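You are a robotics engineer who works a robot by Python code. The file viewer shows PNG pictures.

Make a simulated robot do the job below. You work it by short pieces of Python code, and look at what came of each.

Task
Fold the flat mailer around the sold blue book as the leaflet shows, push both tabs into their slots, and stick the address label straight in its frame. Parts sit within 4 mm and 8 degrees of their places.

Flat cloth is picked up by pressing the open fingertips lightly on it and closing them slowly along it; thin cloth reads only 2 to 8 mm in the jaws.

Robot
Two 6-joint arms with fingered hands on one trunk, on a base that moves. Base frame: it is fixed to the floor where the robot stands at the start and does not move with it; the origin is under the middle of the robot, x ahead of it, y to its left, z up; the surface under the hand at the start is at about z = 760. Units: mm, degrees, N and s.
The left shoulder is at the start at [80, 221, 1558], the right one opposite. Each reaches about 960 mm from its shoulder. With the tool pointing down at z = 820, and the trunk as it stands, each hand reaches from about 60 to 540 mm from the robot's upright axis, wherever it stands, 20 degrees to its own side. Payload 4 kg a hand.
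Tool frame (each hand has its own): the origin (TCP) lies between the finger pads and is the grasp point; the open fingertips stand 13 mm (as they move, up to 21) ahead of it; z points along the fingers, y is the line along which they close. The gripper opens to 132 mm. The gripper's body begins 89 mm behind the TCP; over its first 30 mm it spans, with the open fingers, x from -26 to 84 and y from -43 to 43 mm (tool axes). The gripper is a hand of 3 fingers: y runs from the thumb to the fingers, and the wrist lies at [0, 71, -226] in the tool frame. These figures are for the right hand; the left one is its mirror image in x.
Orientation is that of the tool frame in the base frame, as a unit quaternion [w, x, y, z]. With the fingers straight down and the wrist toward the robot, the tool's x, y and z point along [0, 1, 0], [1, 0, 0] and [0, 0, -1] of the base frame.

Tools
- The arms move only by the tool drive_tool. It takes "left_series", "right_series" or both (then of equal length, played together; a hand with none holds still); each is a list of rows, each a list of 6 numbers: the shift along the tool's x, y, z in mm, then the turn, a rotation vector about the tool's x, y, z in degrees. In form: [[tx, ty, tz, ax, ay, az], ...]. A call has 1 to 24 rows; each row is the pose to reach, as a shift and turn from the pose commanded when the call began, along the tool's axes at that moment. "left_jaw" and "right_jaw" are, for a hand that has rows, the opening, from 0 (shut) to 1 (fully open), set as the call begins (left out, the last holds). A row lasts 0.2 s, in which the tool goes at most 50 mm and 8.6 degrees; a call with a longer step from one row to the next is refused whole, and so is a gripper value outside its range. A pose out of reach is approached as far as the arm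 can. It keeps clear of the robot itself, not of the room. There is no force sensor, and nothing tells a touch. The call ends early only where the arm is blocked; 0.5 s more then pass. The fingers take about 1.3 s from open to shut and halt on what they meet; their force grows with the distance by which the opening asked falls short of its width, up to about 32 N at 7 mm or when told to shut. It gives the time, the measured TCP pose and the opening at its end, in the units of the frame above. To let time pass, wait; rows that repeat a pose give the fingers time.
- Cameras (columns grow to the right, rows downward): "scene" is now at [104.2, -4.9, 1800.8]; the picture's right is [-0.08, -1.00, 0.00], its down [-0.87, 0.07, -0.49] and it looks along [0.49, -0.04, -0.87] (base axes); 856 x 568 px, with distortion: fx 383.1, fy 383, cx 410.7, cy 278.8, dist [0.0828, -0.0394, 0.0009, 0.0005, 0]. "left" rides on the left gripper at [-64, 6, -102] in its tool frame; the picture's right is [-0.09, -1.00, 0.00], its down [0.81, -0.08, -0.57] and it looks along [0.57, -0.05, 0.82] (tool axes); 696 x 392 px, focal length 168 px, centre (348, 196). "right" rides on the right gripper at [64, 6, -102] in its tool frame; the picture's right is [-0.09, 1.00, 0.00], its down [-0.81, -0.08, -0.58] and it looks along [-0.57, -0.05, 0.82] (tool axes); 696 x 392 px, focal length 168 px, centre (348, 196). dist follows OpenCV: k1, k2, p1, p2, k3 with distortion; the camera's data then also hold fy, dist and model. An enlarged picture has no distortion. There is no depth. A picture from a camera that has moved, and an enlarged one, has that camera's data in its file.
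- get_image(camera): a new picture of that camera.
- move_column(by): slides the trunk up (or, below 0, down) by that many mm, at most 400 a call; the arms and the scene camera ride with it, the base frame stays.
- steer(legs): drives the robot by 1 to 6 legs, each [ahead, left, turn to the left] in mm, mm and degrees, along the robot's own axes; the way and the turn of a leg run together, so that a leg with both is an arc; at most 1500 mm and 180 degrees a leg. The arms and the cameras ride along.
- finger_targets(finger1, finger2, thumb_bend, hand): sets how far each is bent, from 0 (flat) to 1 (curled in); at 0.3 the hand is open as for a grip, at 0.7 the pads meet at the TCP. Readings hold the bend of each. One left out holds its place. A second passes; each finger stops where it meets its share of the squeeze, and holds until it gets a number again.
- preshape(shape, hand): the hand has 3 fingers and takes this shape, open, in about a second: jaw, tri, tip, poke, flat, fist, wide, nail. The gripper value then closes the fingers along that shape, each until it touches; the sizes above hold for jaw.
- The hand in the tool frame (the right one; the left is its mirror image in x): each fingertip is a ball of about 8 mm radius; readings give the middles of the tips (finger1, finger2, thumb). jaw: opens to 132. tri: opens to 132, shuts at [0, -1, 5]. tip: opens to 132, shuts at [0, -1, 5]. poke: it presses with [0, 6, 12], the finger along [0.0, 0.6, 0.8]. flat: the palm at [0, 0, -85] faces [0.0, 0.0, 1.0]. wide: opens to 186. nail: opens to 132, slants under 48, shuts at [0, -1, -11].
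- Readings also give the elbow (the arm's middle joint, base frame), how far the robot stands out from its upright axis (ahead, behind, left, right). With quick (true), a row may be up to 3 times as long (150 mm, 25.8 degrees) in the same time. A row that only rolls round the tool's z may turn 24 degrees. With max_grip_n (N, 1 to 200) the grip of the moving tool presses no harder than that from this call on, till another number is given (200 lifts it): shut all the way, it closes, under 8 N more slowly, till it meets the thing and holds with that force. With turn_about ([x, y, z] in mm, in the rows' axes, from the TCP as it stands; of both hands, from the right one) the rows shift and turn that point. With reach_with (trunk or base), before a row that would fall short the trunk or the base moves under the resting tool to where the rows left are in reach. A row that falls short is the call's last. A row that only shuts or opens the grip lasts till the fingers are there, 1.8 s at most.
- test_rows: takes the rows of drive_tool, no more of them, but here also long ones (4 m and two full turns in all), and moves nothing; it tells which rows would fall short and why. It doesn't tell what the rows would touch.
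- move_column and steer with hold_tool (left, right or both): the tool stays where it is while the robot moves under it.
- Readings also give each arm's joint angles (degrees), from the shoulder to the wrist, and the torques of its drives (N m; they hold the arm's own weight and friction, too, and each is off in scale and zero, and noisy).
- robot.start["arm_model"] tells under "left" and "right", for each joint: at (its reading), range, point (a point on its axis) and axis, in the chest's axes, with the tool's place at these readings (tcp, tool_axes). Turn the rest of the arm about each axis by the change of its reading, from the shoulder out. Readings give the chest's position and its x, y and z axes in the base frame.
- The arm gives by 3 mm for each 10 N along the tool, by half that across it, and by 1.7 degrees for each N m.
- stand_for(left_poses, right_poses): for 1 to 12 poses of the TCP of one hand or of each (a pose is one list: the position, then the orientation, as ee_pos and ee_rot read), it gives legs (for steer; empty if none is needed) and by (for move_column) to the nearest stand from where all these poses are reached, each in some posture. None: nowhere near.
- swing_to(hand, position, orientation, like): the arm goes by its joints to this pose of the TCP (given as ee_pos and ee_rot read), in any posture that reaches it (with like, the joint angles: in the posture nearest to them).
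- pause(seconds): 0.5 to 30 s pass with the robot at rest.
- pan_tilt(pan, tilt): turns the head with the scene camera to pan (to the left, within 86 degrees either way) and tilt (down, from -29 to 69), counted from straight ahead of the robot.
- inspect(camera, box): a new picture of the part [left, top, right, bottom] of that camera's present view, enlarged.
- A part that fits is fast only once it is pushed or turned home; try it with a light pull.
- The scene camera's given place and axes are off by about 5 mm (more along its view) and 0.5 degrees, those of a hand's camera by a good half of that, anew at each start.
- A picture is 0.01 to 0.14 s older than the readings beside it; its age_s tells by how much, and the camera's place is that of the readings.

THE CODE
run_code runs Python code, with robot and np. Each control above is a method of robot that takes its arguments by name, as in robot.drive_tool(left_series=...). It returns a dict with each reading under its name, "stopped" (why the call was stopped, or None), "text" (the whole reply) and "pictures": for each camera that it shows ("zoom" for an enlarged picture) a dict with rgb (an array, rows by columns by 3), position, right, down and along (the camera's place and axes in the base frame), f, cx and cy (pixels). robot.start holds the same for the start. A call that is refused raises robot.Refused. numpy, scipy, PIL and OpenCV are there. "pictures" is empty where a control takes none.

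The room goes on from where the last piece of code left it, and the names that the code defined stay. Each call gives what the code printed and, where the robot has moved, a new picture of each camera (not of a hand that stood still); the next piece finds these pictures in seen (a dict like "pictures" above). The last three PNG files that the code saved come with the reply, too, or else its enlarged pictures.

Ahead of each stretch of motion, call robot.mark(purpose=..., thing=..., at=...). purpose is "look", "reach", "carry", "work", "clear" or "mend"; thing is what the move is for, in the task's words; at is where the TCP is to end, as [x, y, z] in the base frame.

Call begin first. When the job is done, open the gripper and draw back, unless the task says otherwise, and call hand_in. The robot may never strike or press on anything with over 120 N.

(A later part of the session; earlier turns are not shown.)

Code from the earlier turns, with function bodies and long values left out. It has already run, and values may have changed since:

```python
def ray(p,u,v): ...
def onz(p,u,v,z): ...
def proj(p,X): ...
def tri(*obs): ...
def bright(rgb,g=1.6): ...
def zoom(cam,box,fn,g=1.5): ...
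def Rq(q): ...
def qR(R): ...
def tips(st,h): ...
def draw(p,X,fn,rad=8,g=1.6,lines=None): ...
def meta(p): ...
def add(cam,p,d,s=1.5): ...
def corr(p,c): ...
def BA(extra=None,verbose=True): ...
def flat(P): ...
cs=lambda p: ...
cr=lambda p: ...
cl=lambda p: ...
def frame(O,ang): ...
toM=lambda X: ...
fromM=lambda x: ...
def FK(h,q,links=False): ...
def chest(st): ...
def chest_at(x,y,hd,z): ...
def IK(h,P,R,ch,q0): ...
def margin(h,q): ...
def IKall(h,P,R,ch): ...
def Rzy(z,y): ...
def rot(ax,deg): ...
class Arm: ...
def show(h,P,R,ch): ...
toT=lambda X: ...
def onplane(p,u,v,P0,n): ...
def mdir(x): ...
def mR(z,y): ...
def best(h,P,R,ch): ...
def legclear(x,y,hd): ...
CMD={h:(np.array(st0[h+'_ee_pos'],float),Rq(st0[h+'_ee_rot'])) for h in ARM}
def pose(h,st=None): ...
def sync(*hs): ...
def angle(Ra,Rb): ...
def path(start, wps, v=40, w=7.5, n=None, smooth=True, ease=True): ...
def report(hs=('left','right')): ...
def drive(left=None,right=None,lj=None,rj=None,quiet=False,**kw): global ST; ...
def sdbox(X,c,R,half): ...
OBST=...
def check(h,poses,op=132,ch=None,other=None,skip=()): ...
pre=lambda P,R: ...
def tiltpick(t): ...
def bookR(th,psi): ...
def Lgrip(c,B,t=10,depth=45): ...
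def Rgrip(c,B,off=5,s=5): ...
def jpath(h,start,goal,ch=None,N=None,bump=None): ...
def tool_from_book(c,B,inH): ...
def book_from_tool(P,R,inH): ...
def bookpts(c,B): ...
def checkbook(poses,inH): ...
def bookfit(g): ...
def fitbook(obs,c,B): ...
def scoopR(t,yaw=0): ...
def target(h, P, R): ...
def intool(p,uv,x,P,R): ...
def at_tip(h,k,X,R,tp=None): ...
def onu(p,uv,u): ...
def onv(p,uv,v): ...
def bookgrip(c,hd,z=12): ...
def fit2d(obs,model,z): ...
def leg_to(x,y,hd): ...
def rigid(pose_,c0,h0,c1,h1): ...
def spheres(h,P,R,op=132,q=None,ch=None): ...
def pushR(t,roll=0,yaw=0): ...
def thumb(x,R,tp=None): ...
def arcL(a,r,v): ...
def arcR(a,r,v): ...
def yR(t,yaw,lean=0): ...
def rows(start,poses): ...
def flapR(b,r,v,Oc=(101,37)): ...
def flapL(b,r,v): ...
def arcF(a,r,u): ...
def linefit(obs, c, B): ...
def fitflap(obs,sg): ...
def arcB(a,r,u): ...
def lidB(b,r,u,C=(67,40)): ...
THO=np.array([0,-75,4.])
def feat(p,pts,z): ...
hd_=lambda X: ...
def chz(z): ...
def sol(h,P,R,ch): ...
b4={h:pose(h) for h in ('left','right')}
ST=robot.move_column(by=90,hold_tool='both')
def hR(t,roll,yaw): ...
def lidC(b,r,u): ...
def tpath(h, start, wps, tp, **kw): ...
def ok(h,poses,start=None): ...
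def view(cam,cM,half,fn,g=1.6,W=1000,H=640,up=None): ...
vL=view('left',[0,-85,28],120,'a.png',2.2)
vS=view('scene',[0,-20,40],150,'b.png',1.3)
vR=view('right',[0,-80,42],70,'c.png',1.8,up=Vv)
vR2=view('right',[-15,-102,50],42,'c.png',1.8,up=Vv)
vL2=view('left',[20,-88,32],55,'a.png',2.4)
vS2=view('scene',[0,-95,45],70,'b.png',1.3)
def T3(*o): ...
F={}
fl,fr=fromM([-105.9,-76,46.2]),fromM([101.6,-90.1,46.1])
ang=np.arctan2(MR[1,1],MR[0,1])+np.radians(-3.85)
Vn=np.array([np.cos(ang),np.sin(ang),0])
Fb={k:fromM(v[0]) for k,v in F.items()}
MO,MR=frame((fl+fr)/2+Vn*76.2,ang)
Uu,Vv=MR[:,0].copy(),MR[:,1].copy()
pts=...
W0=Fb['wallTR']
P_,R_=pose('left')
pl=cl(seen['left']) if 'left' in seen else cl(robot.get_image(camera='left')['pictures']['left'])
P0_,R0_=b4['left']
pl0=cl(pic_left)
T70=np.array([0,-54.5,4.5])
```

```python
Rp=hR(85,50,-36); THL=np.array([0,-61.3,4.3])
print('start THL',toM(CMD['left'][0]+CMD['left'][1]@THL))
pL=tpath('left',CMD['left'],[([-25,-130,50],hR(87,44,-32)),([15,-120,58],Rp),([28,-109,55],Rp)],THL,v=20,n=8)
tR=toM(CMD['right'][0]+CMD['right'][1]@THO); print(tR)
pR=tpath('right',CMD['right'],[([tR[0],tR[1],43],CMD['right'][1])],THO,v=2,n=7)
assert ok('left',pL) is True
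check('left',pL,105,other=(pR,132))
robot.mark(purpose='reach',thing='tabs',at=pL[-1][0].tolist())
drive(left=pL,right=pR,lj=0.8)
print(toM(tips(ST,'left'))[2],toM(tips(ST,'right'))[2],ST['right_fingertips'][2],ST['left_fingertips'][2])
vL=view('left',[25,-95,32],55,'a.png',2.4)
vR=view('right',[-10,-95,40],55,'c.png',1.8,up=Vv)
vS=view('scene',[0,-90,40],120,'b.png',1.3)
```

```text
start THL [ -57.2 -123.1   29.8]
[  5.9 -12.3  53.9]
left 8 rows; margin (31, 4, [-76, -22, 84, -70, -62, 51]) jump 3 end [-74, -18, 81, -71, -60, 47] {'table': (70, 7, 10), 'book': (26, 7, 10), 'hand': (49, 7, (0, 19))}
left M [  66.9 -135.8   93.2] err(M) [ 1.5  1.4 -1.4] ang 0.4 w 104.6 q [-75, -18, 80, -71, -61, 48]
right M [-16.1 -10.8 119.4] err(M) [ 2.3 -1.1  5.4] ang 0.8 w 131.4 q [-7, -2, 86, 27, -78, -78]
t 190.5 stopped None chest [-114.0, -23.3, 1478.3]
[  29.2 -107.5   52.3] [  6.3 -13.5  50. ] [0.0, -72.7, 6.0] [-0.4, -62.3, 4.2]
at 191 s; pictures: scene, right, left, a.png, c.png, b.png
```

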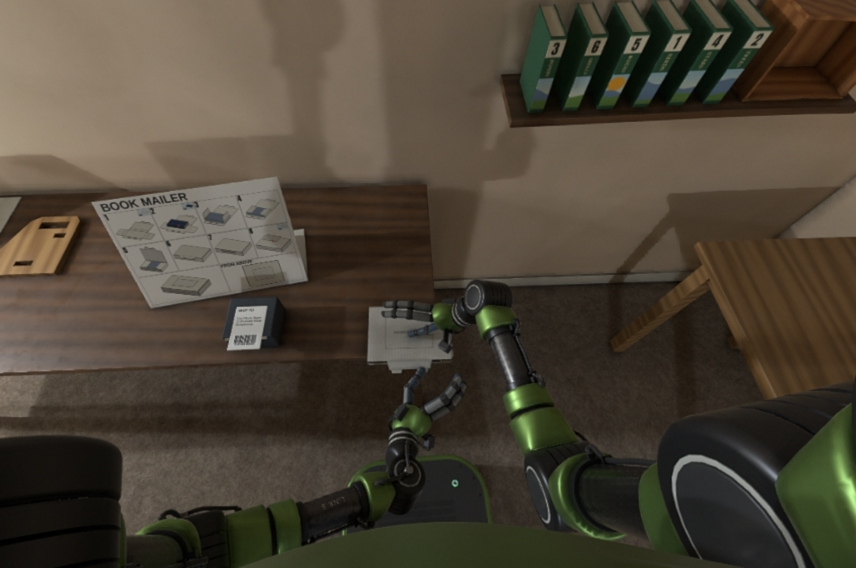

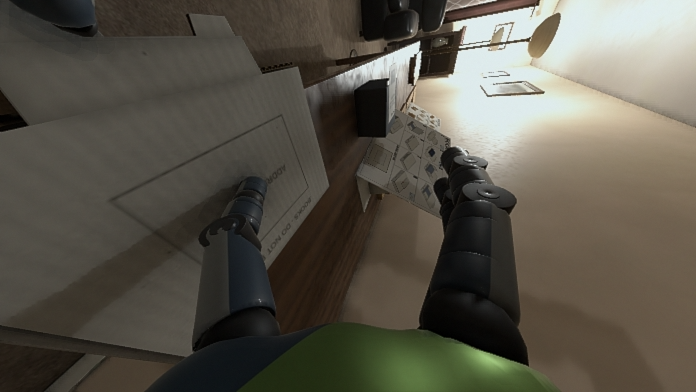

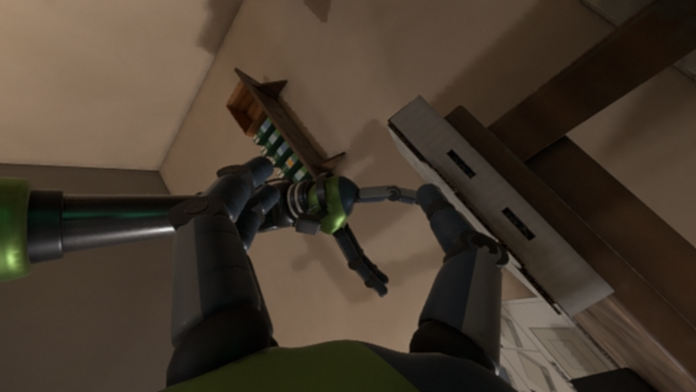

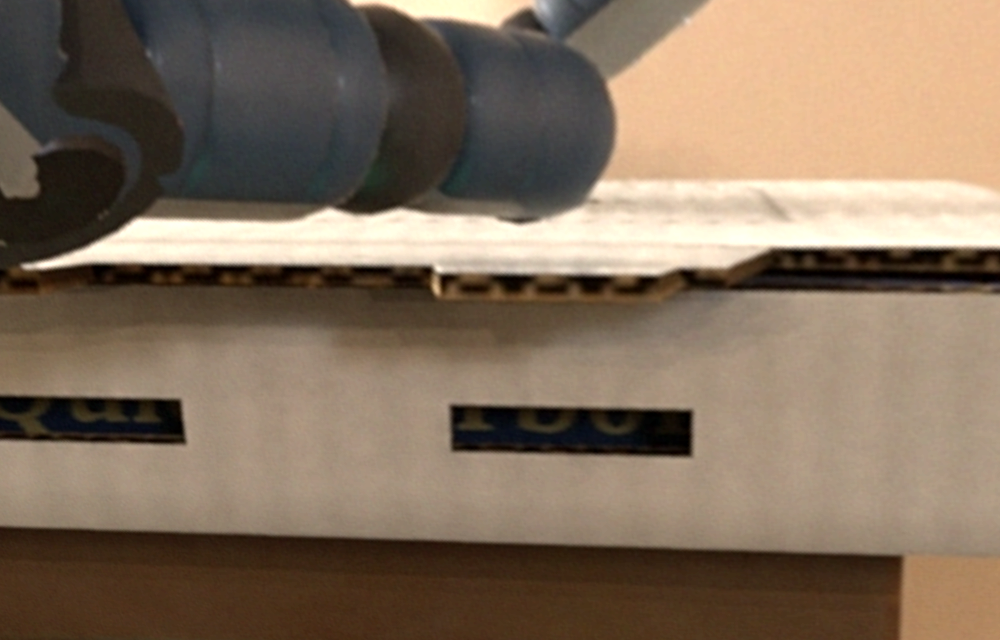

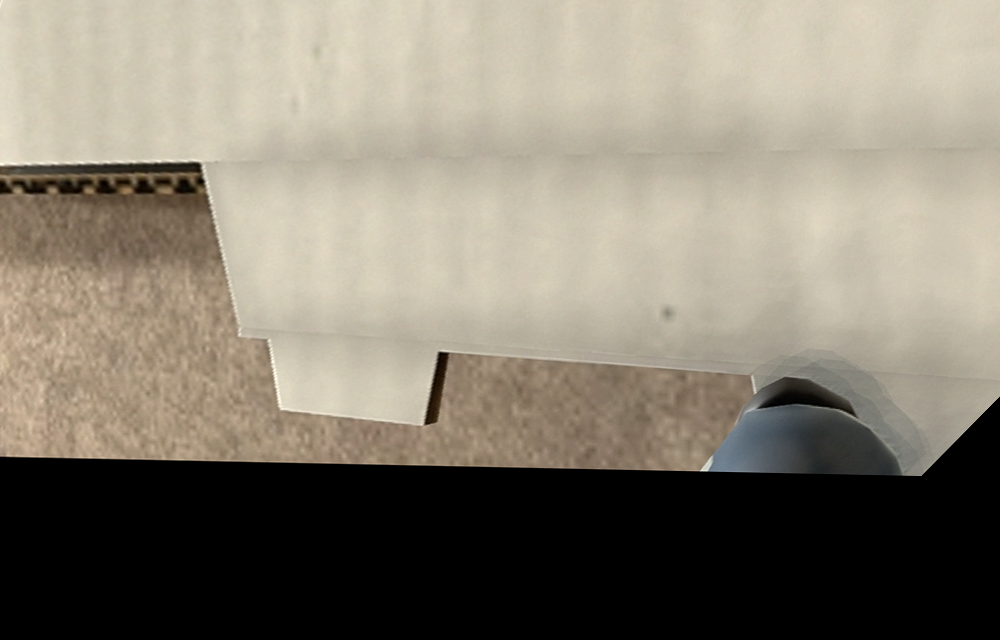

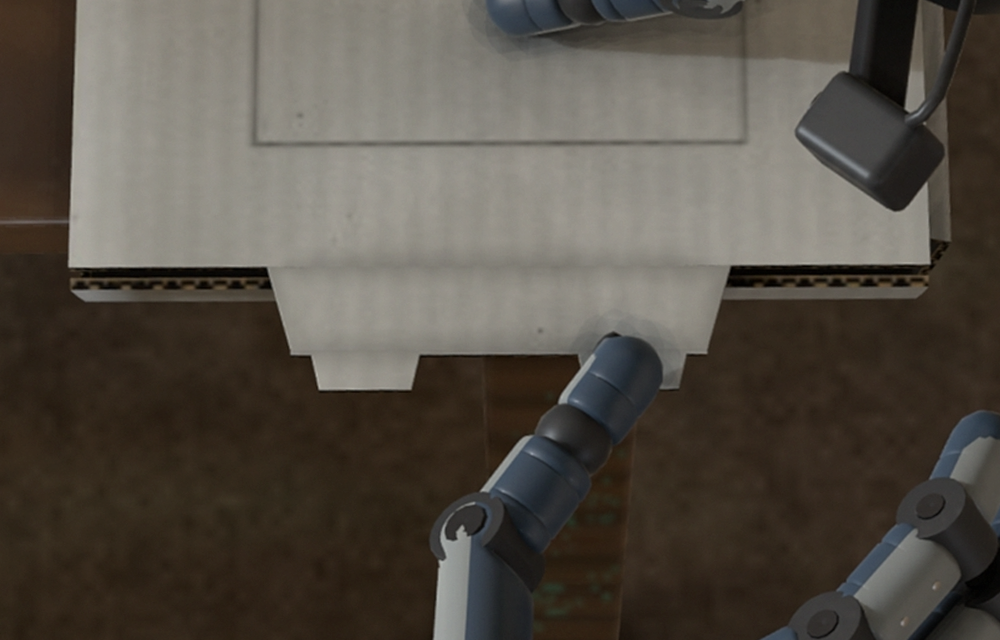

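```python
ref={k:onu(vR,uv,u) for k,uv,u in (('root',(202,162),-56.2),('end',(239,336),-50.1),('tipL',(279,409),-43.2),('tipR',(424,424),-21.1))}
print(ref)
def tipM(h): return toM(tips(ST,h))[2]
def cmdM(h,tp): return toM(CMD[h][0]+CMD[h][1]@tp)
print(cmdM('left',THL))
pL=tpath('left',CMD['left'],[([28,-109.5,50],Rp),([28,-110,43],Rp)],THL,v=3,n=4)
robot.mark(purpose='work',thing='tabs',at=pL[-1][0].tolist())
drive(left=pL)
print(tipM('left'),tipM('right'),ST['left_fingertips'][2])
vL=view('left',[25,-95,32],55,'a.png',2.4)
vR=view('right',[-10,-95,40],55,'c.png',1.8,up=Vv)
```

```text
{'root': array([-56.2, -77. ,  38.3]), 'end': array([-50.1, -99.1,  38.5]), 'tipL': array([ -43.2, -107.8,   39. ]), 'tipR': array([ -21.1, -107.7,   38.9])}
[  28. -109.   55.]
left M [  66.  -139.    82.7] err(M) [ 0.5 -0.7  0.1] ang 0.3 w 105.5 q [-76, -17, 77, -72, -61, 50]
t 192.0 stopped None chest [-113.7, -23.1, 1477.9]
[  29.9 -111.1   44.4] [  5.5 -11.2  49.1] [0.2, -59.4, 4.5]
at 192 s; pictures: scene, left, a.png, c.png
```

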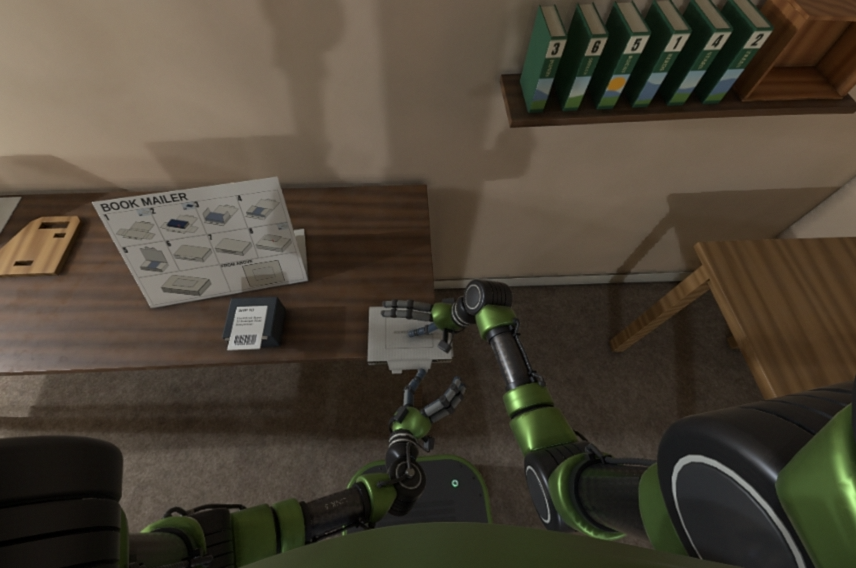

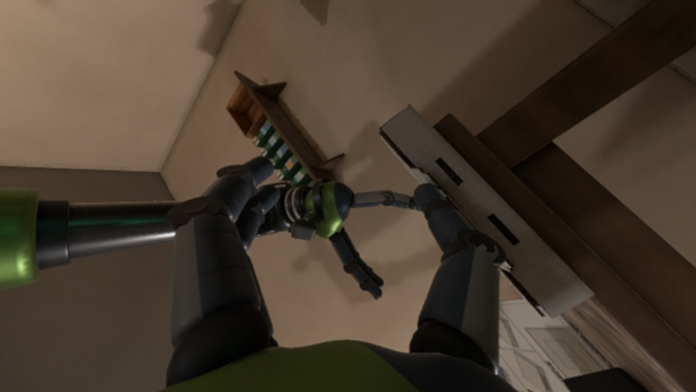

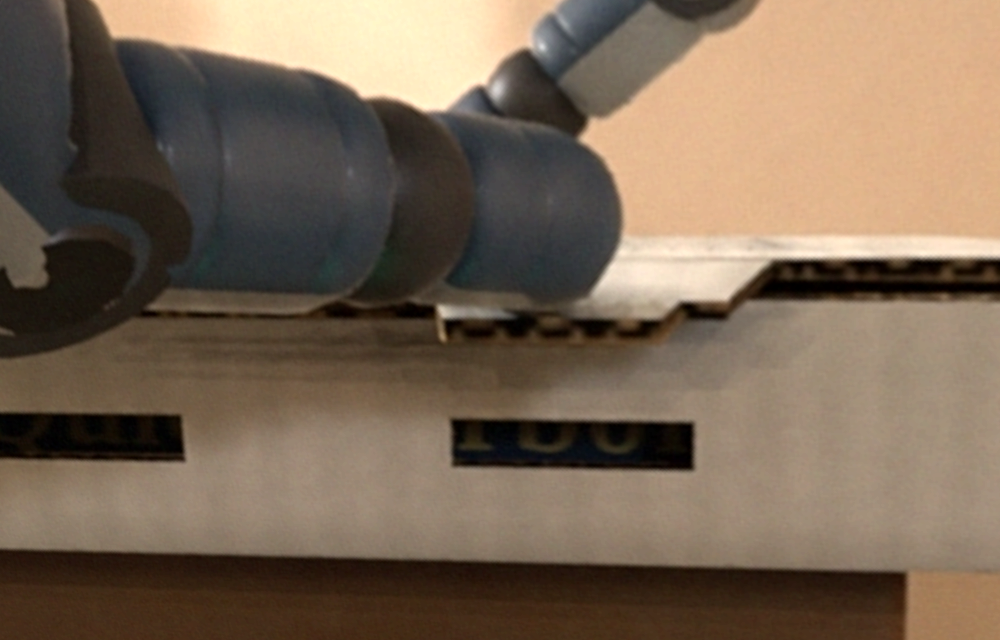

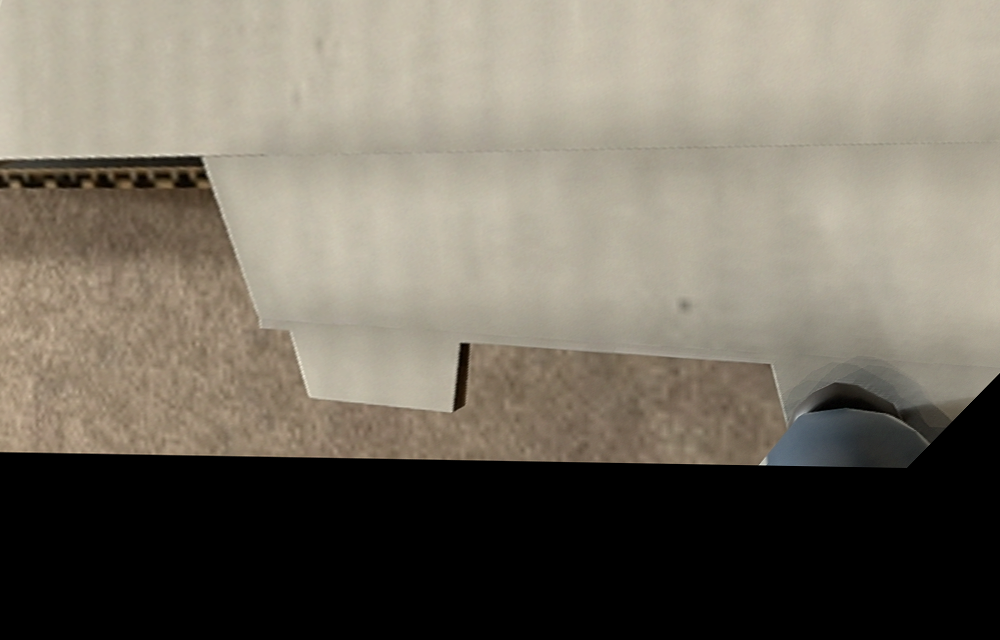

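```python
def angs(v,root,end,tl,tr):
    a,b,c,d=[onu(v,uv,u) for uv,u in ((root,-56.2),(end,-50.1),(tl,-43.2),(tr,-21.1))]
    t=(c+d)/2
    f=lambda p,q:(round(np.degrees(np.arctan2(p[2]-q[2],p[1]-q[1])),1),round(np.hypot(p[2]-q[2],p[1]-q[1]),1))
    print('root',a,'end',b,'tip',c,d,'strip',f(a,b),'tab',f(b,t))
angs(vR,(202,156),(260,328),(309,397),(453,411))
print([onu(vL,uv,u) for uv,u in (((770,262),56.2),((726,304),50),((666,321),43),((447,319),21))])
```

```text
root [-56.2 -76.4  37.8] end [-50.1 -98.5  34.2] tip [ -43.2 -107.1   32.9] [ -21.1 -107.1   32.7] strip (np.float64(9.3), np.float64(22.4)) tab (np.float64(9.3), np.float64(8.7))
[array([ 56.2, -66.3,  37.6]), array([ 50. , -84.2,  33.3]), array([   43. , -2724.2,   222.9]), array([  21. , -107.3,   33. ])]
at 192 s; pictures: none, as the robot has not moved
```

```python
print('ball by picture',onv(vL,(530,212),-111.1),'reading',tipM('left'))
Hh=np.array([-76.4,36.5])
def polar(a,r,u=28): a=np.radians(a); return [u,Hh[0]-r*np.cos(a),Hh[1]-r*np.sin(a)]
c=cmdM('left',THL); print(c,np.hypot(*(c[1:]-Hh)),np.degrees(np.arctan2(Hh[1]-c[2],Hh[0]-c[1])))
pL=tpath('left',CMD['left'],[(polar(0,34.3),Rp),(polar(11,34.0),Rp)],THL,v=3,n=5)
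drive(left=pL)
print(tipM('left'),tipM('right'),ST['left_fingertips'][2])
vL=view('left',[25,-95,28],55,'a.png',2.4)
vR=view('right',[-10,-95,35],55,'c.png',1.8,up=Vv)
vS=view('scene',[0,-92,35],70,'b.png',1.3)
```

```text
ball by picture [  29.8 -111.1   43.8] reading [  29.9 -111.1   44.4]
[  28. -110.   43.] 34.22294551905198 -10.948760424321208
left M [  67.4 -138.2   71.7] err(M) [ 1.9 -0.2  2.1] ang 0.4 w 104.2 q [-76, -16, 74, -73, -61, 52]
t 193.3 stopped None chest [-114.1, -22.8, 1477.9]
[  29.9 -109.9   32.1] [  5.5 -11.8  47.6] [-0.2, -61.3, 4.1]
at 193 s; pictures: scene, left, a.png, c.png, b.png
```

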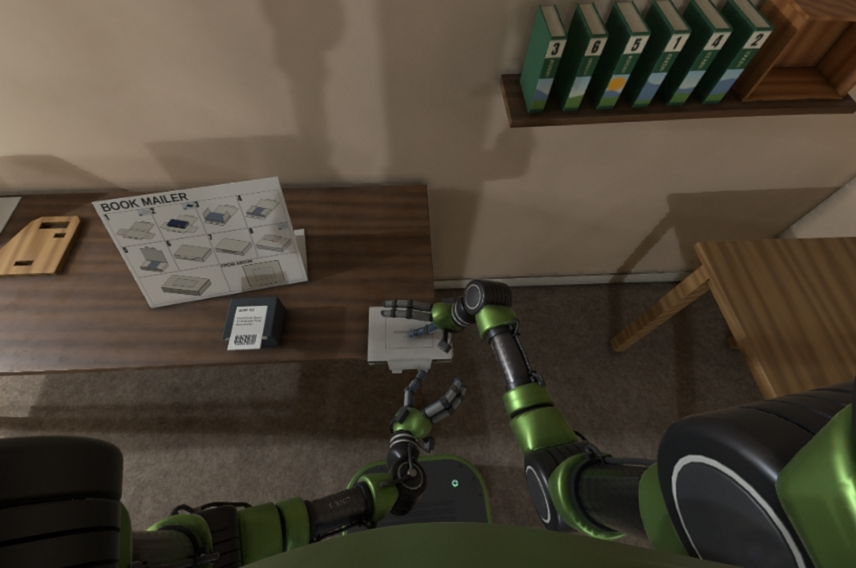

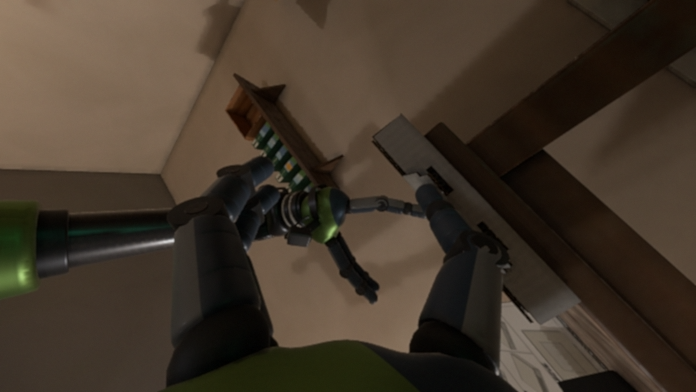

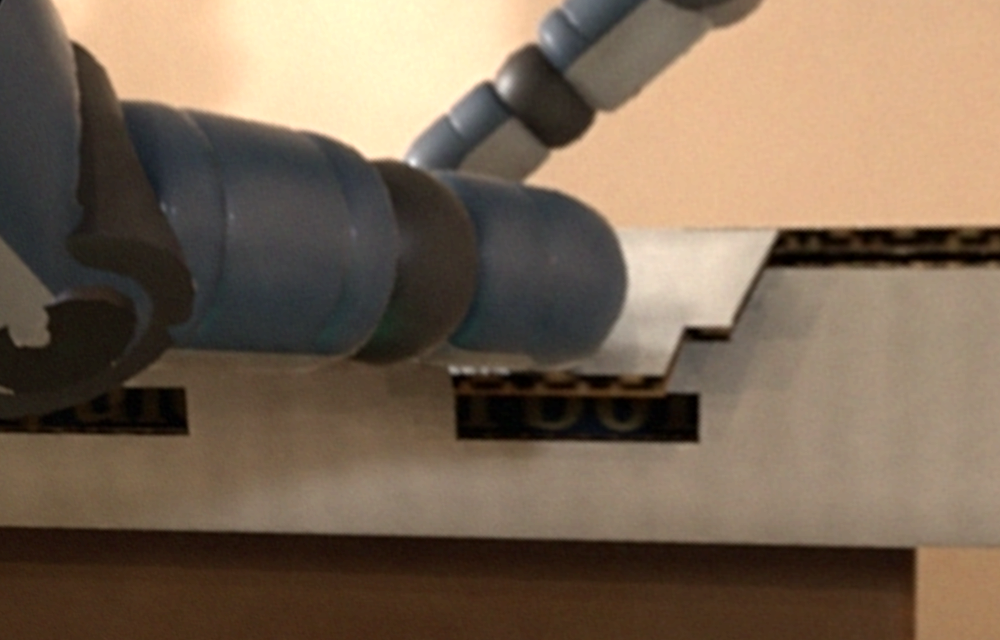

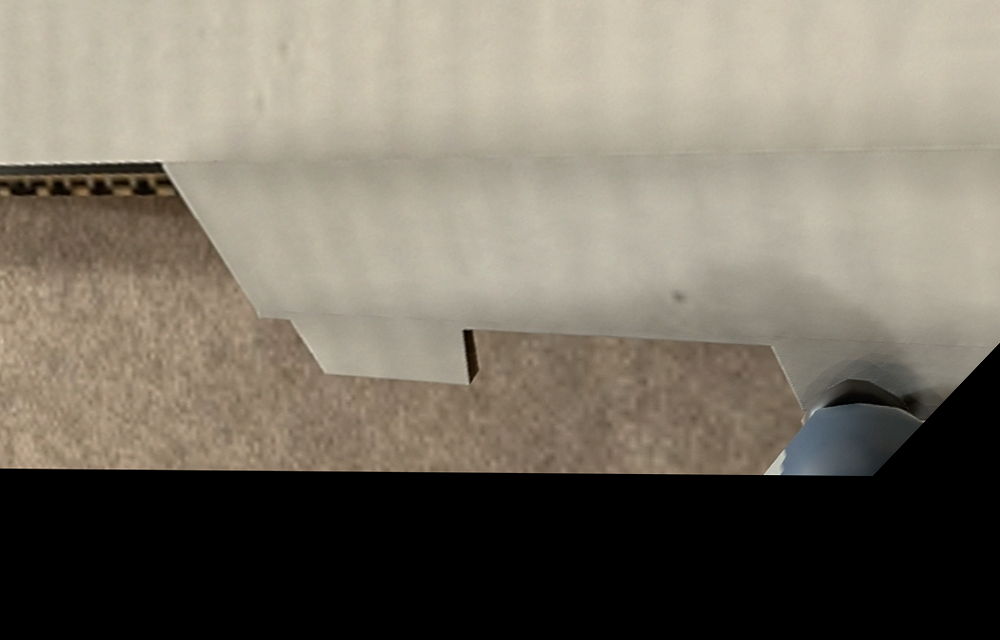

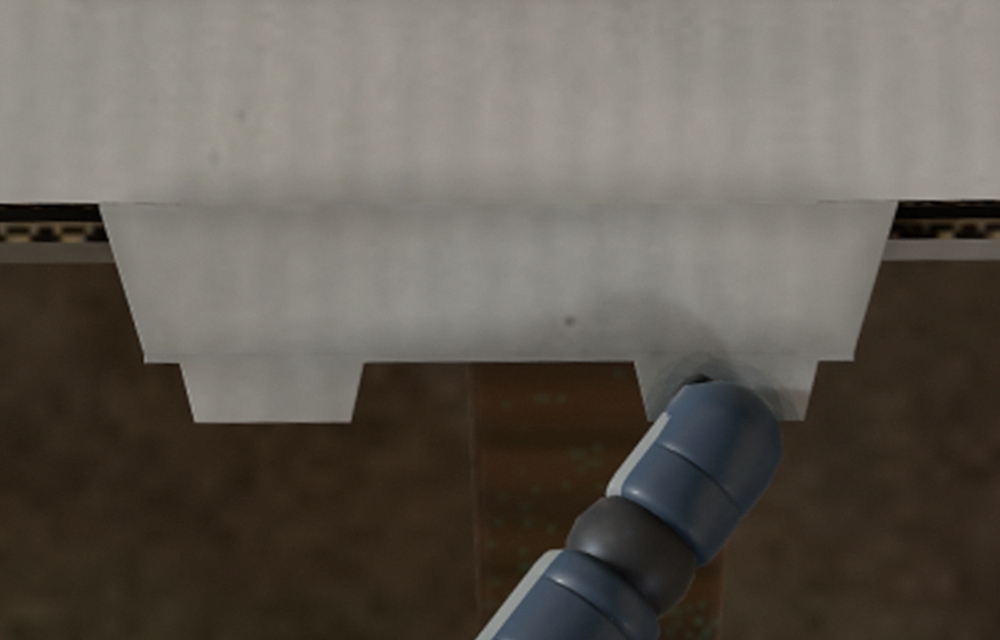

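```python
angs(vR,(162,162),(259,317),(326,373),(468,384))
print('endR',T3((vS,853,359),(vL,731,327)),'tipR',T3((vS,803,420),(vL,666,376)),'rootR',T3((vS,898,200),(vL,778,228)),'tabrootR',T3((vS,818,360),(vL,685,327)))
print('endL',T3((vS,145,362),(vR,259,317)),'tipLL',T3((vS,195,422),(vR,326,373)),'tipLR',T3((vS,351,422),(vR,468,384)),'rootL',T3((vS,99,204),(vR,162,162)))
print('ball',T3((vS,724,437),(vL,536,274)))
print('nail',T3((vS,700,377),(vR,858,379)))
print(ST['left_joint torques'],ST['right_joint torques'])
```

```text
root [-56.2 -77.2  38.6] end [-50.1 -96.9  28. ] tip [ -43.2 -104.3   23. ] [ -21.1 -104.2   23.7] strip (np.float64(28.2), np.float64(22.4)) tab (np.float64(32.3), np.float64(8.7))
endR (array([ 49.9, -95.5,  27.4]), [0.2, 0.2]) tipR (array([  43. , -103. ,   22.5]), [0.3, 0.3]) rootR (array([ 56. , -75.7,  38.6]), [0.2, 0.2]) tabrootR (array([ 45. , -95.6,  27.3]), [0.2, 0.2])
endL (array([-49.8, -96.5,  28.7]), [0.4, 0.4]) tipLL (array([ -42.9, -103.9,   23.8]), [0.4, 0.4]) tipLR (array([ -20.9, -103.9,   24.3]), [0.3, 0.3]) rootL (array([-56. , -76.7,  39.1]), [0.6, 0.6])
ball (array([  30.8, -108.6,   33.1]), [0.4, 0.4])
nail (array([ 28.3, -99.3,  30.8]), [0.3, 0.3])
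[0.52, 1.45, 0.47, 4.22, 0.24, 0.0, 0.01] [1.32, 3.19, 0.29, 2.36, -2.57, 0.32, 0.12]
at 193 s; pictures: none, as the robot has not moved
```

```python
F1=np.array([-12,61,5.]); F2=np.array([12,61,5.])
from scipy.optimize import brentq
def vz(a): a=np.radians(a); return np.array([0,-np.cos(a),-np.sin(a)])      # direction of a panel folded down by a
def nz(a): a=np.radians(a); return np.array([0,-np.sin(a),np.cos(a)])       # its outer normal
H0=np.array([0,-76.4,37.2]); LS=21.2
def fork(th,phi,tilt,yaw,d=8,uA=12,rr=9.75):
    K=H0+LS*vz(phi); T=K+d*vz(phi+th)+rr*nz(phi+th)
    def U(ro): return T+(hR(tilt,ro,yaw)@(F2-F1))@MR
    f=lambda ro:(U(ro)-K)@nz(phi)+rr
    ro=brentq(f,-89,40); Ux=U(ro); du=-Ux[0]; T=T+[uA+du,0,0]
    return T,hR(tilt,ro,yaw),ro,-(Ux-K)@vz(phi),du
for tilt,yaw in ((90,-42),(82,-45),(75,-50)):
    print(tilt,yaw)
    for th in (0,30,60,90,110,130):
        T,R,ro,b,du=fork(th,5,tilt,yaw)
        P=thumb(T,R,F1)
        print('  ',th,'roll',round(ro),'b',round(b,1),'du',round(du,1),T,sol('left',*P,chest(ST)),'thumb',toM(P[0]+R@THL).round(),'wrist',toM(P[0]+R@[0,71,-226]).round(),'cam',toM(P[0]+R@[-64,6,-102]).round())
```

```text
90 -42
   0 roll -51 b 0.4 du 11.2 [  23.2 -106.3   44.4] (40, [-29, -6, 42, 110, -48, -85]) thumb [  88. -166.  -42.] wrist [-143. -268.   41.] cam [   8. -236.   50.]
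   30 roll -33 b 0.5 du 15.0 [  27.  -109.7   38.8] (39, [-30, -6, 41, 113, -35, -101]) thumb [  69. -148.  -70.] wrist [-139. -271.   41.] cam [  10. -238.   21.]
   60 roll -15 b 2.4 du 17.2 [  29.2 -109.7   32.2] (38, [-32, -6, 40, 124, -25, -123]) thumb [  44. -124.  -89.] wrist [-136. -272.   39.] cam [   6. -233.   -7.]
   90 roll -1 b 6.2 du 17.8 [  29.8 -106.5   26.5] (18, [-32, -5, 38, 145, -19, -154]) thumb [  22. -100.  -96.] wrist [-134. -270.   36.] cam [  -3. -221.  -28.]
   110 roll 6 b 9.7 du 17.7 [  29.7 -103.    24. ] (-1, [-32, -4, 37, 159, -18, -173]) thumb [ 11. -87. -96.] wrist [-133. -267.   35.] cam [  -8. -213.  -36.]
   130 roll 10 b 13.8 du 17.6 [ 29.6 -98.8  22.8] (-6, [-31, -3, 36, 165, -18, 178]) thumb [  5. -78. -96.] wrist [-133. -264.   35.] cam [ -11. -206.  -40.]
82 -45
   0 roll -52 b -1.2 du 12.2 [  24.2 -106.3   44.4] (54, [-26, -12, 56, 89, -48, -62]) thumb [  79. -178.  -39.] wrist [-149. -258.   73.] cam [   3. -234.   67.]
   30 roll -34 b -0.2 du 15.5 [  27.5 -109.7   38.8] (54, [-27, -12, 56, 82, -36, -71]) thumb [  57. -162.  -69.] wrist [-145. -260.   73.] cam [   3. -238.   37.]
   60 roll -15 b 2.7 du 17.0 [  29.  -109.7   32.2] (53, [-28, -12, 55, 78, -24, -81]) thumb [  32. -137.  -88.] wrist [-142. -261.   71.] cam [  -4. -234.    8.]
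   90 roll -1 b 7.1 du 17.0 [  29.  -106.5   26.5] (52, [-28, -11, 54, 77, -14, -91]) thumb [   9. -112.  -95.] wrist [-140. -259.   68.] cam [ -14. -224.  -12.]
   110 roll 6 b 10.9 du 16.6 [  28.6 -103.    24. ] (51, [-28, -10, 53, 81, -10, -100]) thumb [ -2. -97. -95.] wrist [-140. -256.   67.] cam [ -20. -216.  -21.]
   130 roll 10 b 15.1 du 16.3 [ 28.3 -98.8  22.8] (51, [-27, -10, 53, 85, -8, -108]) thumb [ -7. -87. -94.] wrist [-139. -252.   67.] cam [ -23. -209.  -25.]
75 -50
   0 roll -55 b -2.3 du 12.8 [  24.8 -106.3   44.4] (52, [-21, -14, 65, 72, -56, -46]) thumb [  68. -191.  -33.] wrist [-157. -239.  100.] cam [  -4. -228.   82.]
   30 roll -34 b -0.1 du 15.4 [  27.4 -109.7   38.8] (52, [-22, -14, 65, 61, -45, -54]) thumb [  44. -173.  -65.] wrist [-153. -241.  100.] cam [  -7. -235.   51.]
   60 roll -16 b 3.6 du 16.1 [  28.1 -109.7   32.2] (52, [-23, -14, 64, 52, -34, -61]) thumb [  17. -147.  -84.] wrist [-151. -241.   98.] cam [ -17. -232.   22.]
   90 roll 0 b 8.5 du 15.5 [  27.5 -106.5   26.5] (53, [-23, -13, 63, 43, -25, -65]) thumb [  -5. -119.  -91.] wrist [-149. -239.   96.] cam [ -29. -222.    1.]
   110 roll 7 b 12.5 du 14.8 [  26.8 -103.    24. ] (53, [-23, -13, 62, 39, -21, -67]) thumb [ -15. -103.  -92.] wrist [-149. -236.   95.] cam [ -35. -214.   -7.]
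   130 roll 11 b 16.8 du 14.3 [ 26.3 -98.8  22.8] (54, [-23, -12, 62, 37, -19, -68]) thumb [-20. -92. -91.] wrist [-149. -233.   94.] cam [ -39. -207.  -11.]
at 193 s; pictures: none, as the robot has not moved
```

```python
OBST['strip']=(fromM([0,-92,34]),MR.copy(),np.array([52,16,6.]))
TI,YW=84,-46
Rin=hR(TI,-72,YW)
gIn=thumb([23.5,-124,45],Rin,F1)
print(toM(gIn[0]))
w0=thumb([28,-119,44],hR(85,42,-36),THL)
pL=path(CMD['left'],[w0,(fromM([66,-163,52]),hR(80,-10,-38)),(fromM([66,-170,30]),hR(82,-50,-44)),gIn],v=30,w=8)
print(len(pL),ok('left',pL)); check('left',pL[2:],105,other=([CMD['right']],132))
for P,R in pL: print(toM(P+R@THL).round(),toM(P+R@F1).round(),toM(P+R@F2).round(),sol('left',P,R,chest(ST)))
seq=[thumb(fork(th,5,TI,YW)[0],fork(th,5,TI,YW)[1],F1) for th in (0,30,60,90,110,130)]
print(ok('left',pL[::2]+[pL[-1]]+seq)); check('left',seq,105,other=([CMD['right']],132),skip=('strip',))
```

```text
[  55.4 -168.7   15.4]
17 True
left 15 rows; margin (36, 0, [-71, -21, 85, -59, -49, 52]) jump 29 end [-27, -12, 53, 101, -59, -58] {'table': (62, 14, 0), 'book': (36, 14, 0), 'strip': (4, 13, 0), 'hand': (37, 2, (0, 19))}
[  27. -115.   40.] [ 109. -165.  117.] [  97. -154.  134.] (33, [-74, -19, 79, -70, -57, 50])
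[  30. -123.   41.] [ 105. -166.  129.] [  90. -153.  144.] (34, [-73, -21, 84, -64, -53, 51])
[  36. -131.   33.] [ 101. -165.  132.] [  85. -151.  144.] (36, [-71, -21, 85, -59, -49, 52])
[  42. -139.   25.] [  98. -163.  131.] [  80. -149.  141.] (37, [-70, -22, 86, -54, -44, 52])
[  48. -148.   15.] [  94. -161.  129.] [  75. -147.  135.] (39, [-68, -23, 86, -48, -39, 52])
[  55. -156.    6.] [  89. -159.  124.] [  70. -144.  128.] (41, [-66, -23, 86, -42, -33, 51])
[  62. -164.   -1.] [  84. -156.  119.] [  65. -141.  119.] (43, [-63, -23, 85, -33, -28, 48])
[  68. -172.   -7.] [  79. -153.  114.] [  60. -138.  111.] (43, [-60, -23, 84, -21, -23, 40])
[  75. -179.  -10.] [  73. -149.  109.] [  54. -136.  103.] (43, [-57, -23, 83, 0, -18, 23])
[  81. -185.  -12.] [  67. -146.  104.] [  49. -133.   95.] (43, [-52, -23, 81, 29, -17, -3])
[  87. -191.  -12.] [  61. -143.   98.] [  44. -131.   86.] (44, [-48, -22, 79, 56, -20, -27])
[  92. -197.  -12.] [  55. -140.   91.] [  40. -129.   76.] (45, [-44, -21, 76, 74, -25, -42])
[  97. -201.  -10.] [  49. -136.   82.] [  35. -127.   65.] (46, [-40, -20, 72, 85, -32, -50])
[ 100. -205.   -9.] [  43. -133.   73.] [  31. -125.   54.] (48, [-37, -18, 68, 92, -40, -54])
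[ 100. -207.   -7.] [  36. -129.   62.] [  26. -123.   41.] (50, [-33, -16, 63, 97, -48, -56])
[  99. -209.   -5.] [  27. -126.   50.] [  19. -121.   28.] (52, [-29, -14, 56, 100, -56, -58])
[  98. -209.   -4.] [  23. -124.   45.] [  17. -120.   22.] (51, [-27, -12, 53, 101, -59, -58])
True
left 6 rows; margin (40, 5, [-26, -8, 49, 108, -10, -132]) jump 17 end [-26, -8, 49, 108, -10, -132] {'table': (30, 5, 0), 'book': (-4, 5, 0), 'hand': (54, 5, (0, 10))}
at 193 s; pictures: scene
```

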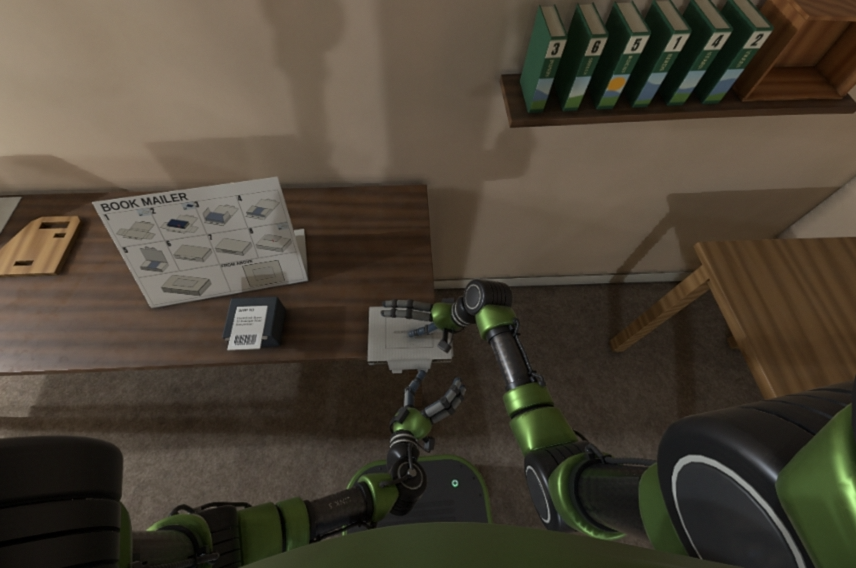

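```python
gIn=thumb([22.5,-126,45],Rin,F1)
pL=path(CMD['left'],[w0,(fromM([64,-160,58]),hR(70,0,-38)),(fromM([64,-170,36]),hR(74,-45,-44)),gIn],v=30,w=8)
print(len(pL),ok('left',pL)); check('left',pL[2:],105,other=([CMD['right']],132))
print([ (toM(P+R@THL).round().tolist()) for P,R in pL[:5]],[toM(P+R@F2).round().tolist() for P,R in pL[-5:]])
assert ok('left',pL) is True
robot.mark(purpose='reach',thing='tabs',at=pL[-1][0].tolist())
drive(left=pL)
print(toM(tips(ST,'left')),ST['left_fingertips'],tipM('right'))
vL=view('left',[20,-105,35],45,'a.png',2.2)
vR=view('right',[-10,-95,35],55,'c.png',1.8,up=Vv)
vS=view('scene',[0,-100,35],70,'b.png',1.3)
```

```text
17 True
left 15 rows; margin (36, 0, [-71, -22, 87, -55, -51, 47]) jump 16 end [-27, -13, 53, 101, -59, -58] {'table': (64, 14, 0), 'book': (38, 14, 0), 'strip': (6, 13, 0), 'hand': (34, 3, (0, 19))}
[[27.0, -115.0, 41.0], [30.0, -124.0, 41.0], [33.0, -133.0, 33.0], [38.0, -143.0, 24.0], [43.0, -153.0, 14.0]] [[36.0, -124.0, 66.0], [30.0, -123.0, 54.0], [24.0, -123.0, 42.0], [18.0, -122.0, 28.0], [16.0, -122.0, 22.0]]
left M [  56.6 -170.4   16. ] err(M) [2.3 0.4 0.6] ang 0.4 w 105.2 q [-29, -13, 53, 103, -59, -59]
t 198.1 stopped None chest [-113.6, -23.0, 1477.9]
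[[  25.8 -125.8   44.5]
 [  18.9 -121.7   22. ]
 [  99.  -211.6   -3.3]] [[-11.6, 59.8, 5.8], [12.3, 60.3, 5.9], [0.1, -62.1, 3.8]] [  5.5 -11.3  48.1]
at 198 s; pictures: scene, left, a.png, c.png, b.png
```

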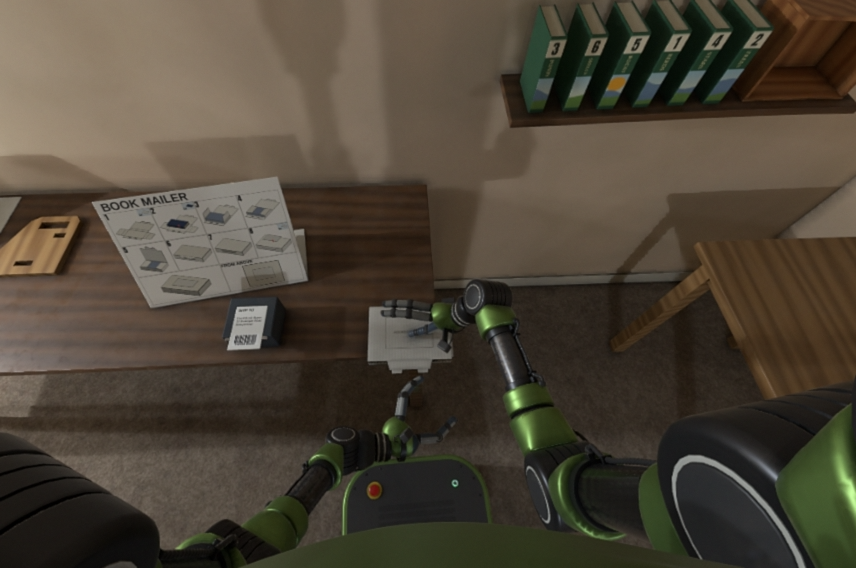

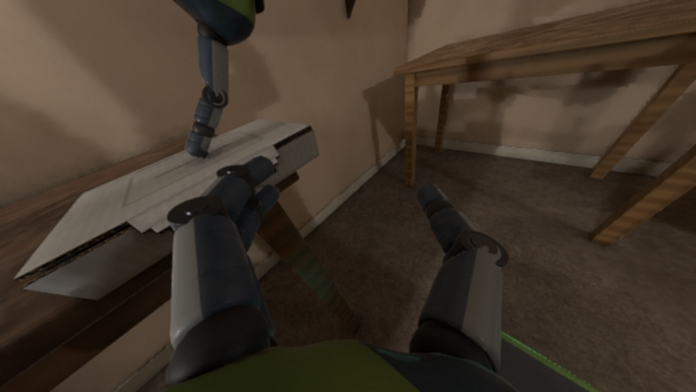

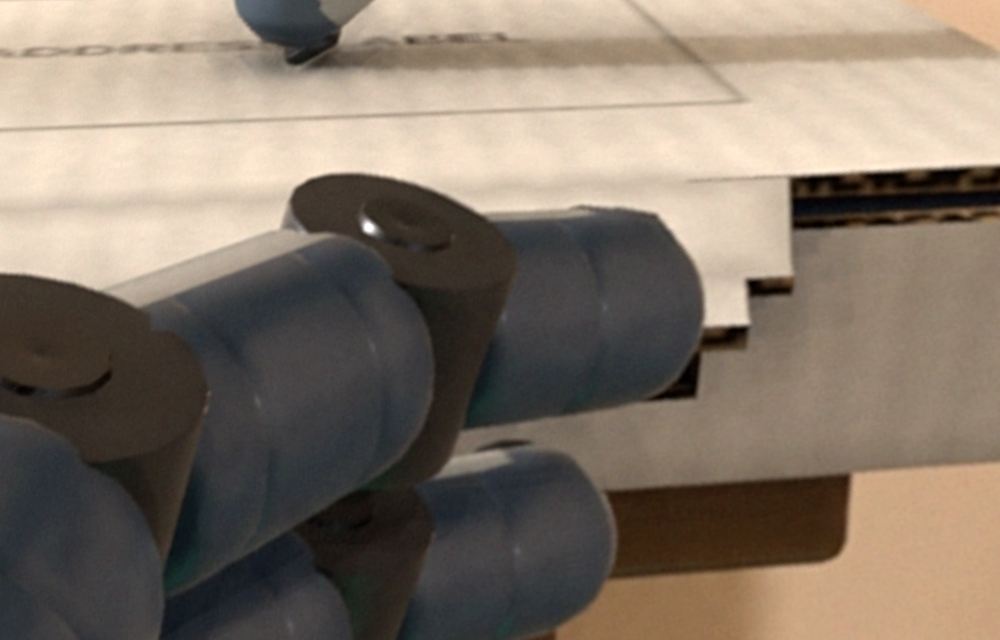

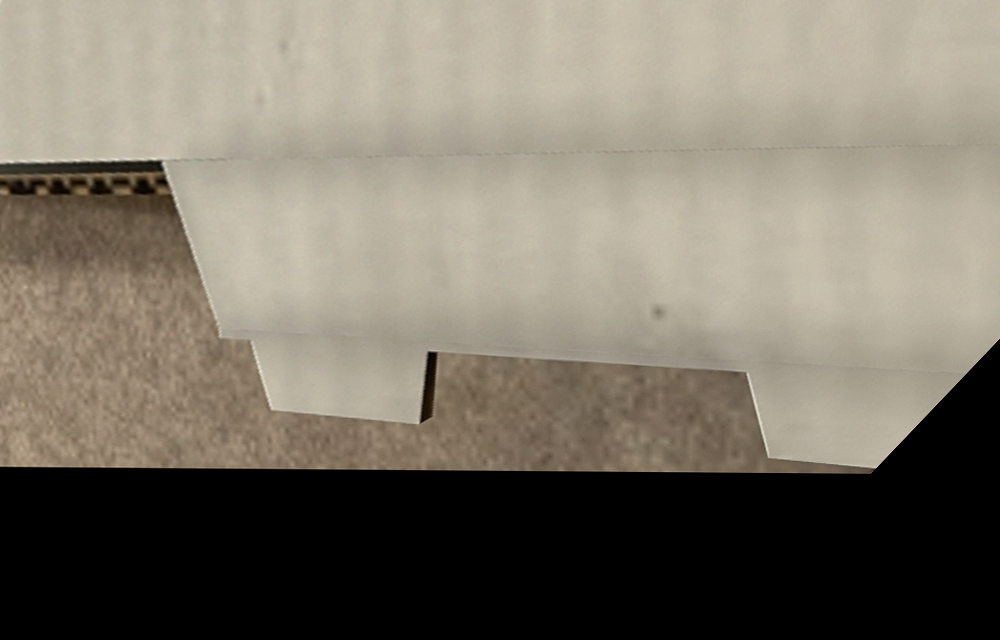

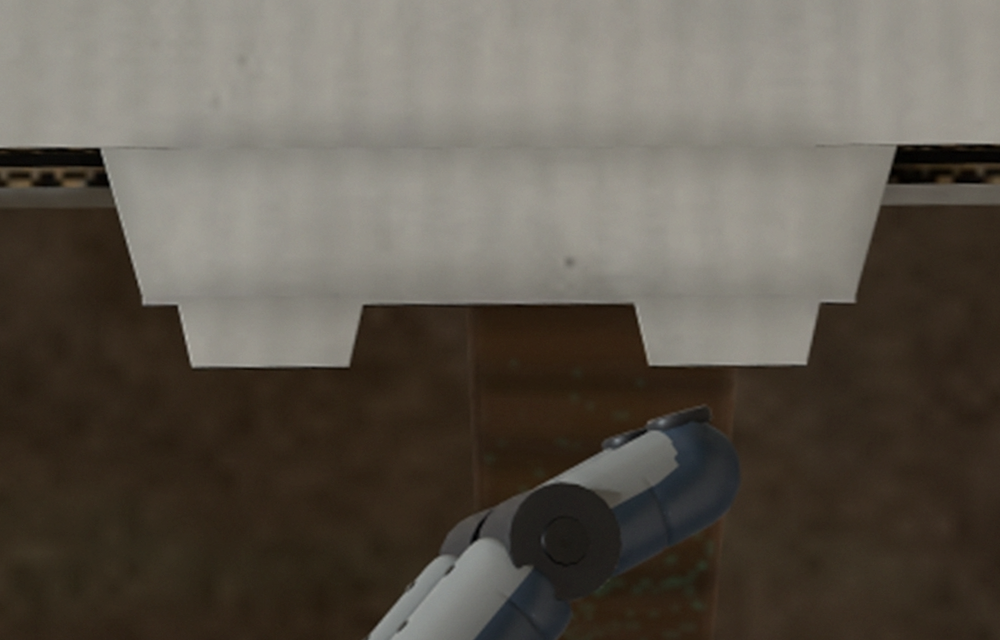

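```python
angs(vR,(162,160),(220,337),(271,409),(420,423))
print('rootR',T3((vS,895,145),(vL,791,178)),'endR',T3((vS,856,301),(vL,793,276)),'tipR',T3((vS,807,364),(vL,748,326)),'tipR_L',T3((vS,649,365),(vR,768,457)))
print('top ball',T3((vS,690,470),(vL,607,305)))
print('low ball',onv(vL,(530,535),-121.7))
tp=toM(tips(ST,'left'))
draw(vL,[fromM(t) for t in tp[:2]],'a.png',8,2.2)
```

```text
root [-56.2 -77.   38.4] end [-50.1 -98.9  35.3] tip [ -43.2 -107.6   34. ] [ -21.1 -107.5   34.2] strip (np.float64(8.0), np.float64(22.1)) tab (np.float64(7.8), np.float64(8.7))
rootR (array([ 55.9, -75.5,  38.2]), [0.3, 0.3]) endR (array([ 49.8, -97.3,  34.9]), [0.1, 0.1]) tipR (array([  42.9, -106.1,   33.5]), [0.1, 0.1]) tipR_L (array([  21. , -107. ,   35.9]), [0.2, 0.2])
top ball (array([  26. , -124.1,   43.2]), [0.3, 0.3])
low ball [  20.1 -121.7   22.1]
at 198 s; pictures: a.png
```

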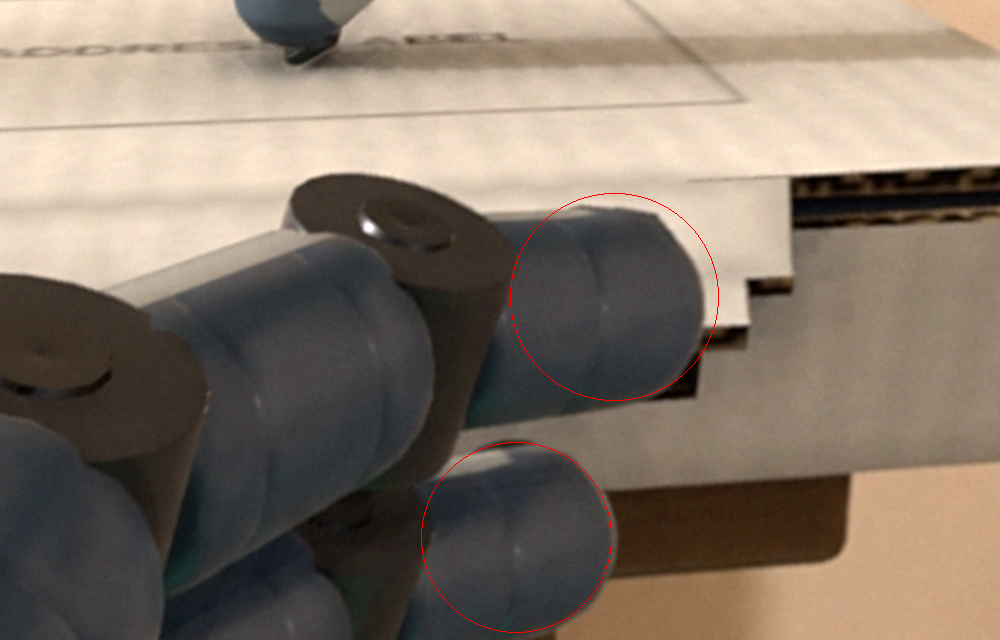

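```python
robot.mark(purpose='reach',thing='tabs',at=pose('left')[0].tolist())
ST=robot.finger_targets(finger1=0.44,finger2=0.30,hand='left')
print(ST['left_fingertips'],ST['left_bend']); print(toM(tips(ST,'left')))
F1=np.array(ST['left_fingertips'][0]); F2=np.array(ST['left_fingertips'][1])
H0=np.array([0,-75.8,36.6]); LS=21.1
def fork(th,phi,tilt,yaw,d=8,uA=10,rr=9.75):
    K=H0+LS*vz(phi); T=K+d*vz(phi+th)+rr*nz(phi+th)
    def U(ro): return T+(hR(tilt,ro,yaw)@(F2-F1))@MR
    f=lambda ro:(U(ro)-K)@nz(phi)+rr
    ro=brentq(f,-120,20); Ux=U(ro); du=-Ux[0]; T=T+[uA+du,0,0]
    return T,hR(tilt,ro,yaw),ro,-(Ux-K)@vz(phi),du
for tilt,yaw in ((82,-32),(82,-36)):
    print(tilt,yaw)
    for th in (0,30,60,90,110,130):
        T,R,ro,b,du=fork(th,8.5,tilt,yaw)
        P=thumb(T,R,F1)
        print('  ',th,'roll',round(ro),'b',round(b,1),'du',round(du,1),T,sol('left',*P,chest(ST)),ok('left',path(CMD['left'],[P])),'thumb',toM(P[0]+R@THL).round(),'cam',toM(P[0]+R@[-64,6,-102]).round())
```

```text
[[-12.6, 50.9, 4.6], [12.4, 72.6, 5.1], [0.1, -62.1, 3.8]] [0.44, 0.31, 0.38]
[[  30.7 -133.2   43.1]
 [  10.2 -113.7   26. ]
 [  98.7 -211.7   -3.1]]
82 -32
   0 roll -74 b 2.3 du 24.7 [  34.7 -106.    41.9] (35, [-43, -12, 55, 129, -40, -64]) True thumb [ 120. -167.   -1.] cam [  30. -222.   93.]
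   30 roll -62 b 1.6 du 26.8 [  36.8 -109.    36.1] (39, [-44, -12, 54, 125, -33, -69]) True thumb [ 111. -166.  -26.] cam [  37. -229.   75.]
   60 roll -50 b 3.7 du 27.8 [  37.8 -108.7   29.6] (43, [-44, -11, 53, 121, -26, -75]) True thumb [  98. -160.  -51.] cam [  40. -233.   55.]
   90 roll -39 b 8.3 du 27.7 [  37.7 -105.1   24.1] (47, [-44, -10, 52, 117, -19, -80]) True thumb [  82. -149.  -70.] cam [  39. -231.   37.]
   110 roll -34 b 12.2 du 27.3 [  37.3 -101.4   21.8] (50, [-43, -10, 52, 114, -17, -82]) True thumb [  74. -141.  -77.] cam [  38. -228.   28.]
   130 roll -31 b 16.6 du 27.0 [ 37.  -97.1  20.9] (49, [-42, -10, 51, 112, -15, -82]) True thumb [  70. -135.  -80.] cam [  37. -224.   24.]
82 -36
   0 roll -73 b 4.2 du 23.8 [  33.8 -106.    41.9] (47, [-38, -12, 55, 117, -45, -58]) True thumb [ 114. -172.   -2.] cam [  22. -221.   93.]
   30 roll -62 b 3.5 du 25.7 [  35.7 -109.    36.1] (51, [-38, -12, 54, 113, -39, -64]) True thumb [ 106. -171.  -27.] cam [  27. -229.   75.]
   60 roll -49 b 5.7 du 26.6 [  36.6 -108.7   29.6] (51, [-39, -11, 53, 109, -31, -70]) True thumb [  92. -164.  -52.] cam [  30. -233.   54.]
   90 roll -39 b 10.2 du 26.4 [  36.4 -105.1   24.1] (50, [-38, -11, 52, 104, -25, -74]) True thumb [  77. -152.  -70.] cam [  29. -231.   36.]
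   110 roll -34 b 14.1 du 25.9 [  35.9 -101.4   21.8] (50, [-38, -10, 52, 102, -22, -76]) True thumb [  69. -143.  -78.] cam [  28. -228.   28.]
   130 roll -31 b 18.5 du 25.6 [ 35.6 -97.1  20.9] (50, [-37, -10, 52, 99, -21, -77]) True thumb [  65. -136.  -81.] cam [  27. -223.   24.]
at 199 s; pictures: scene, left
```

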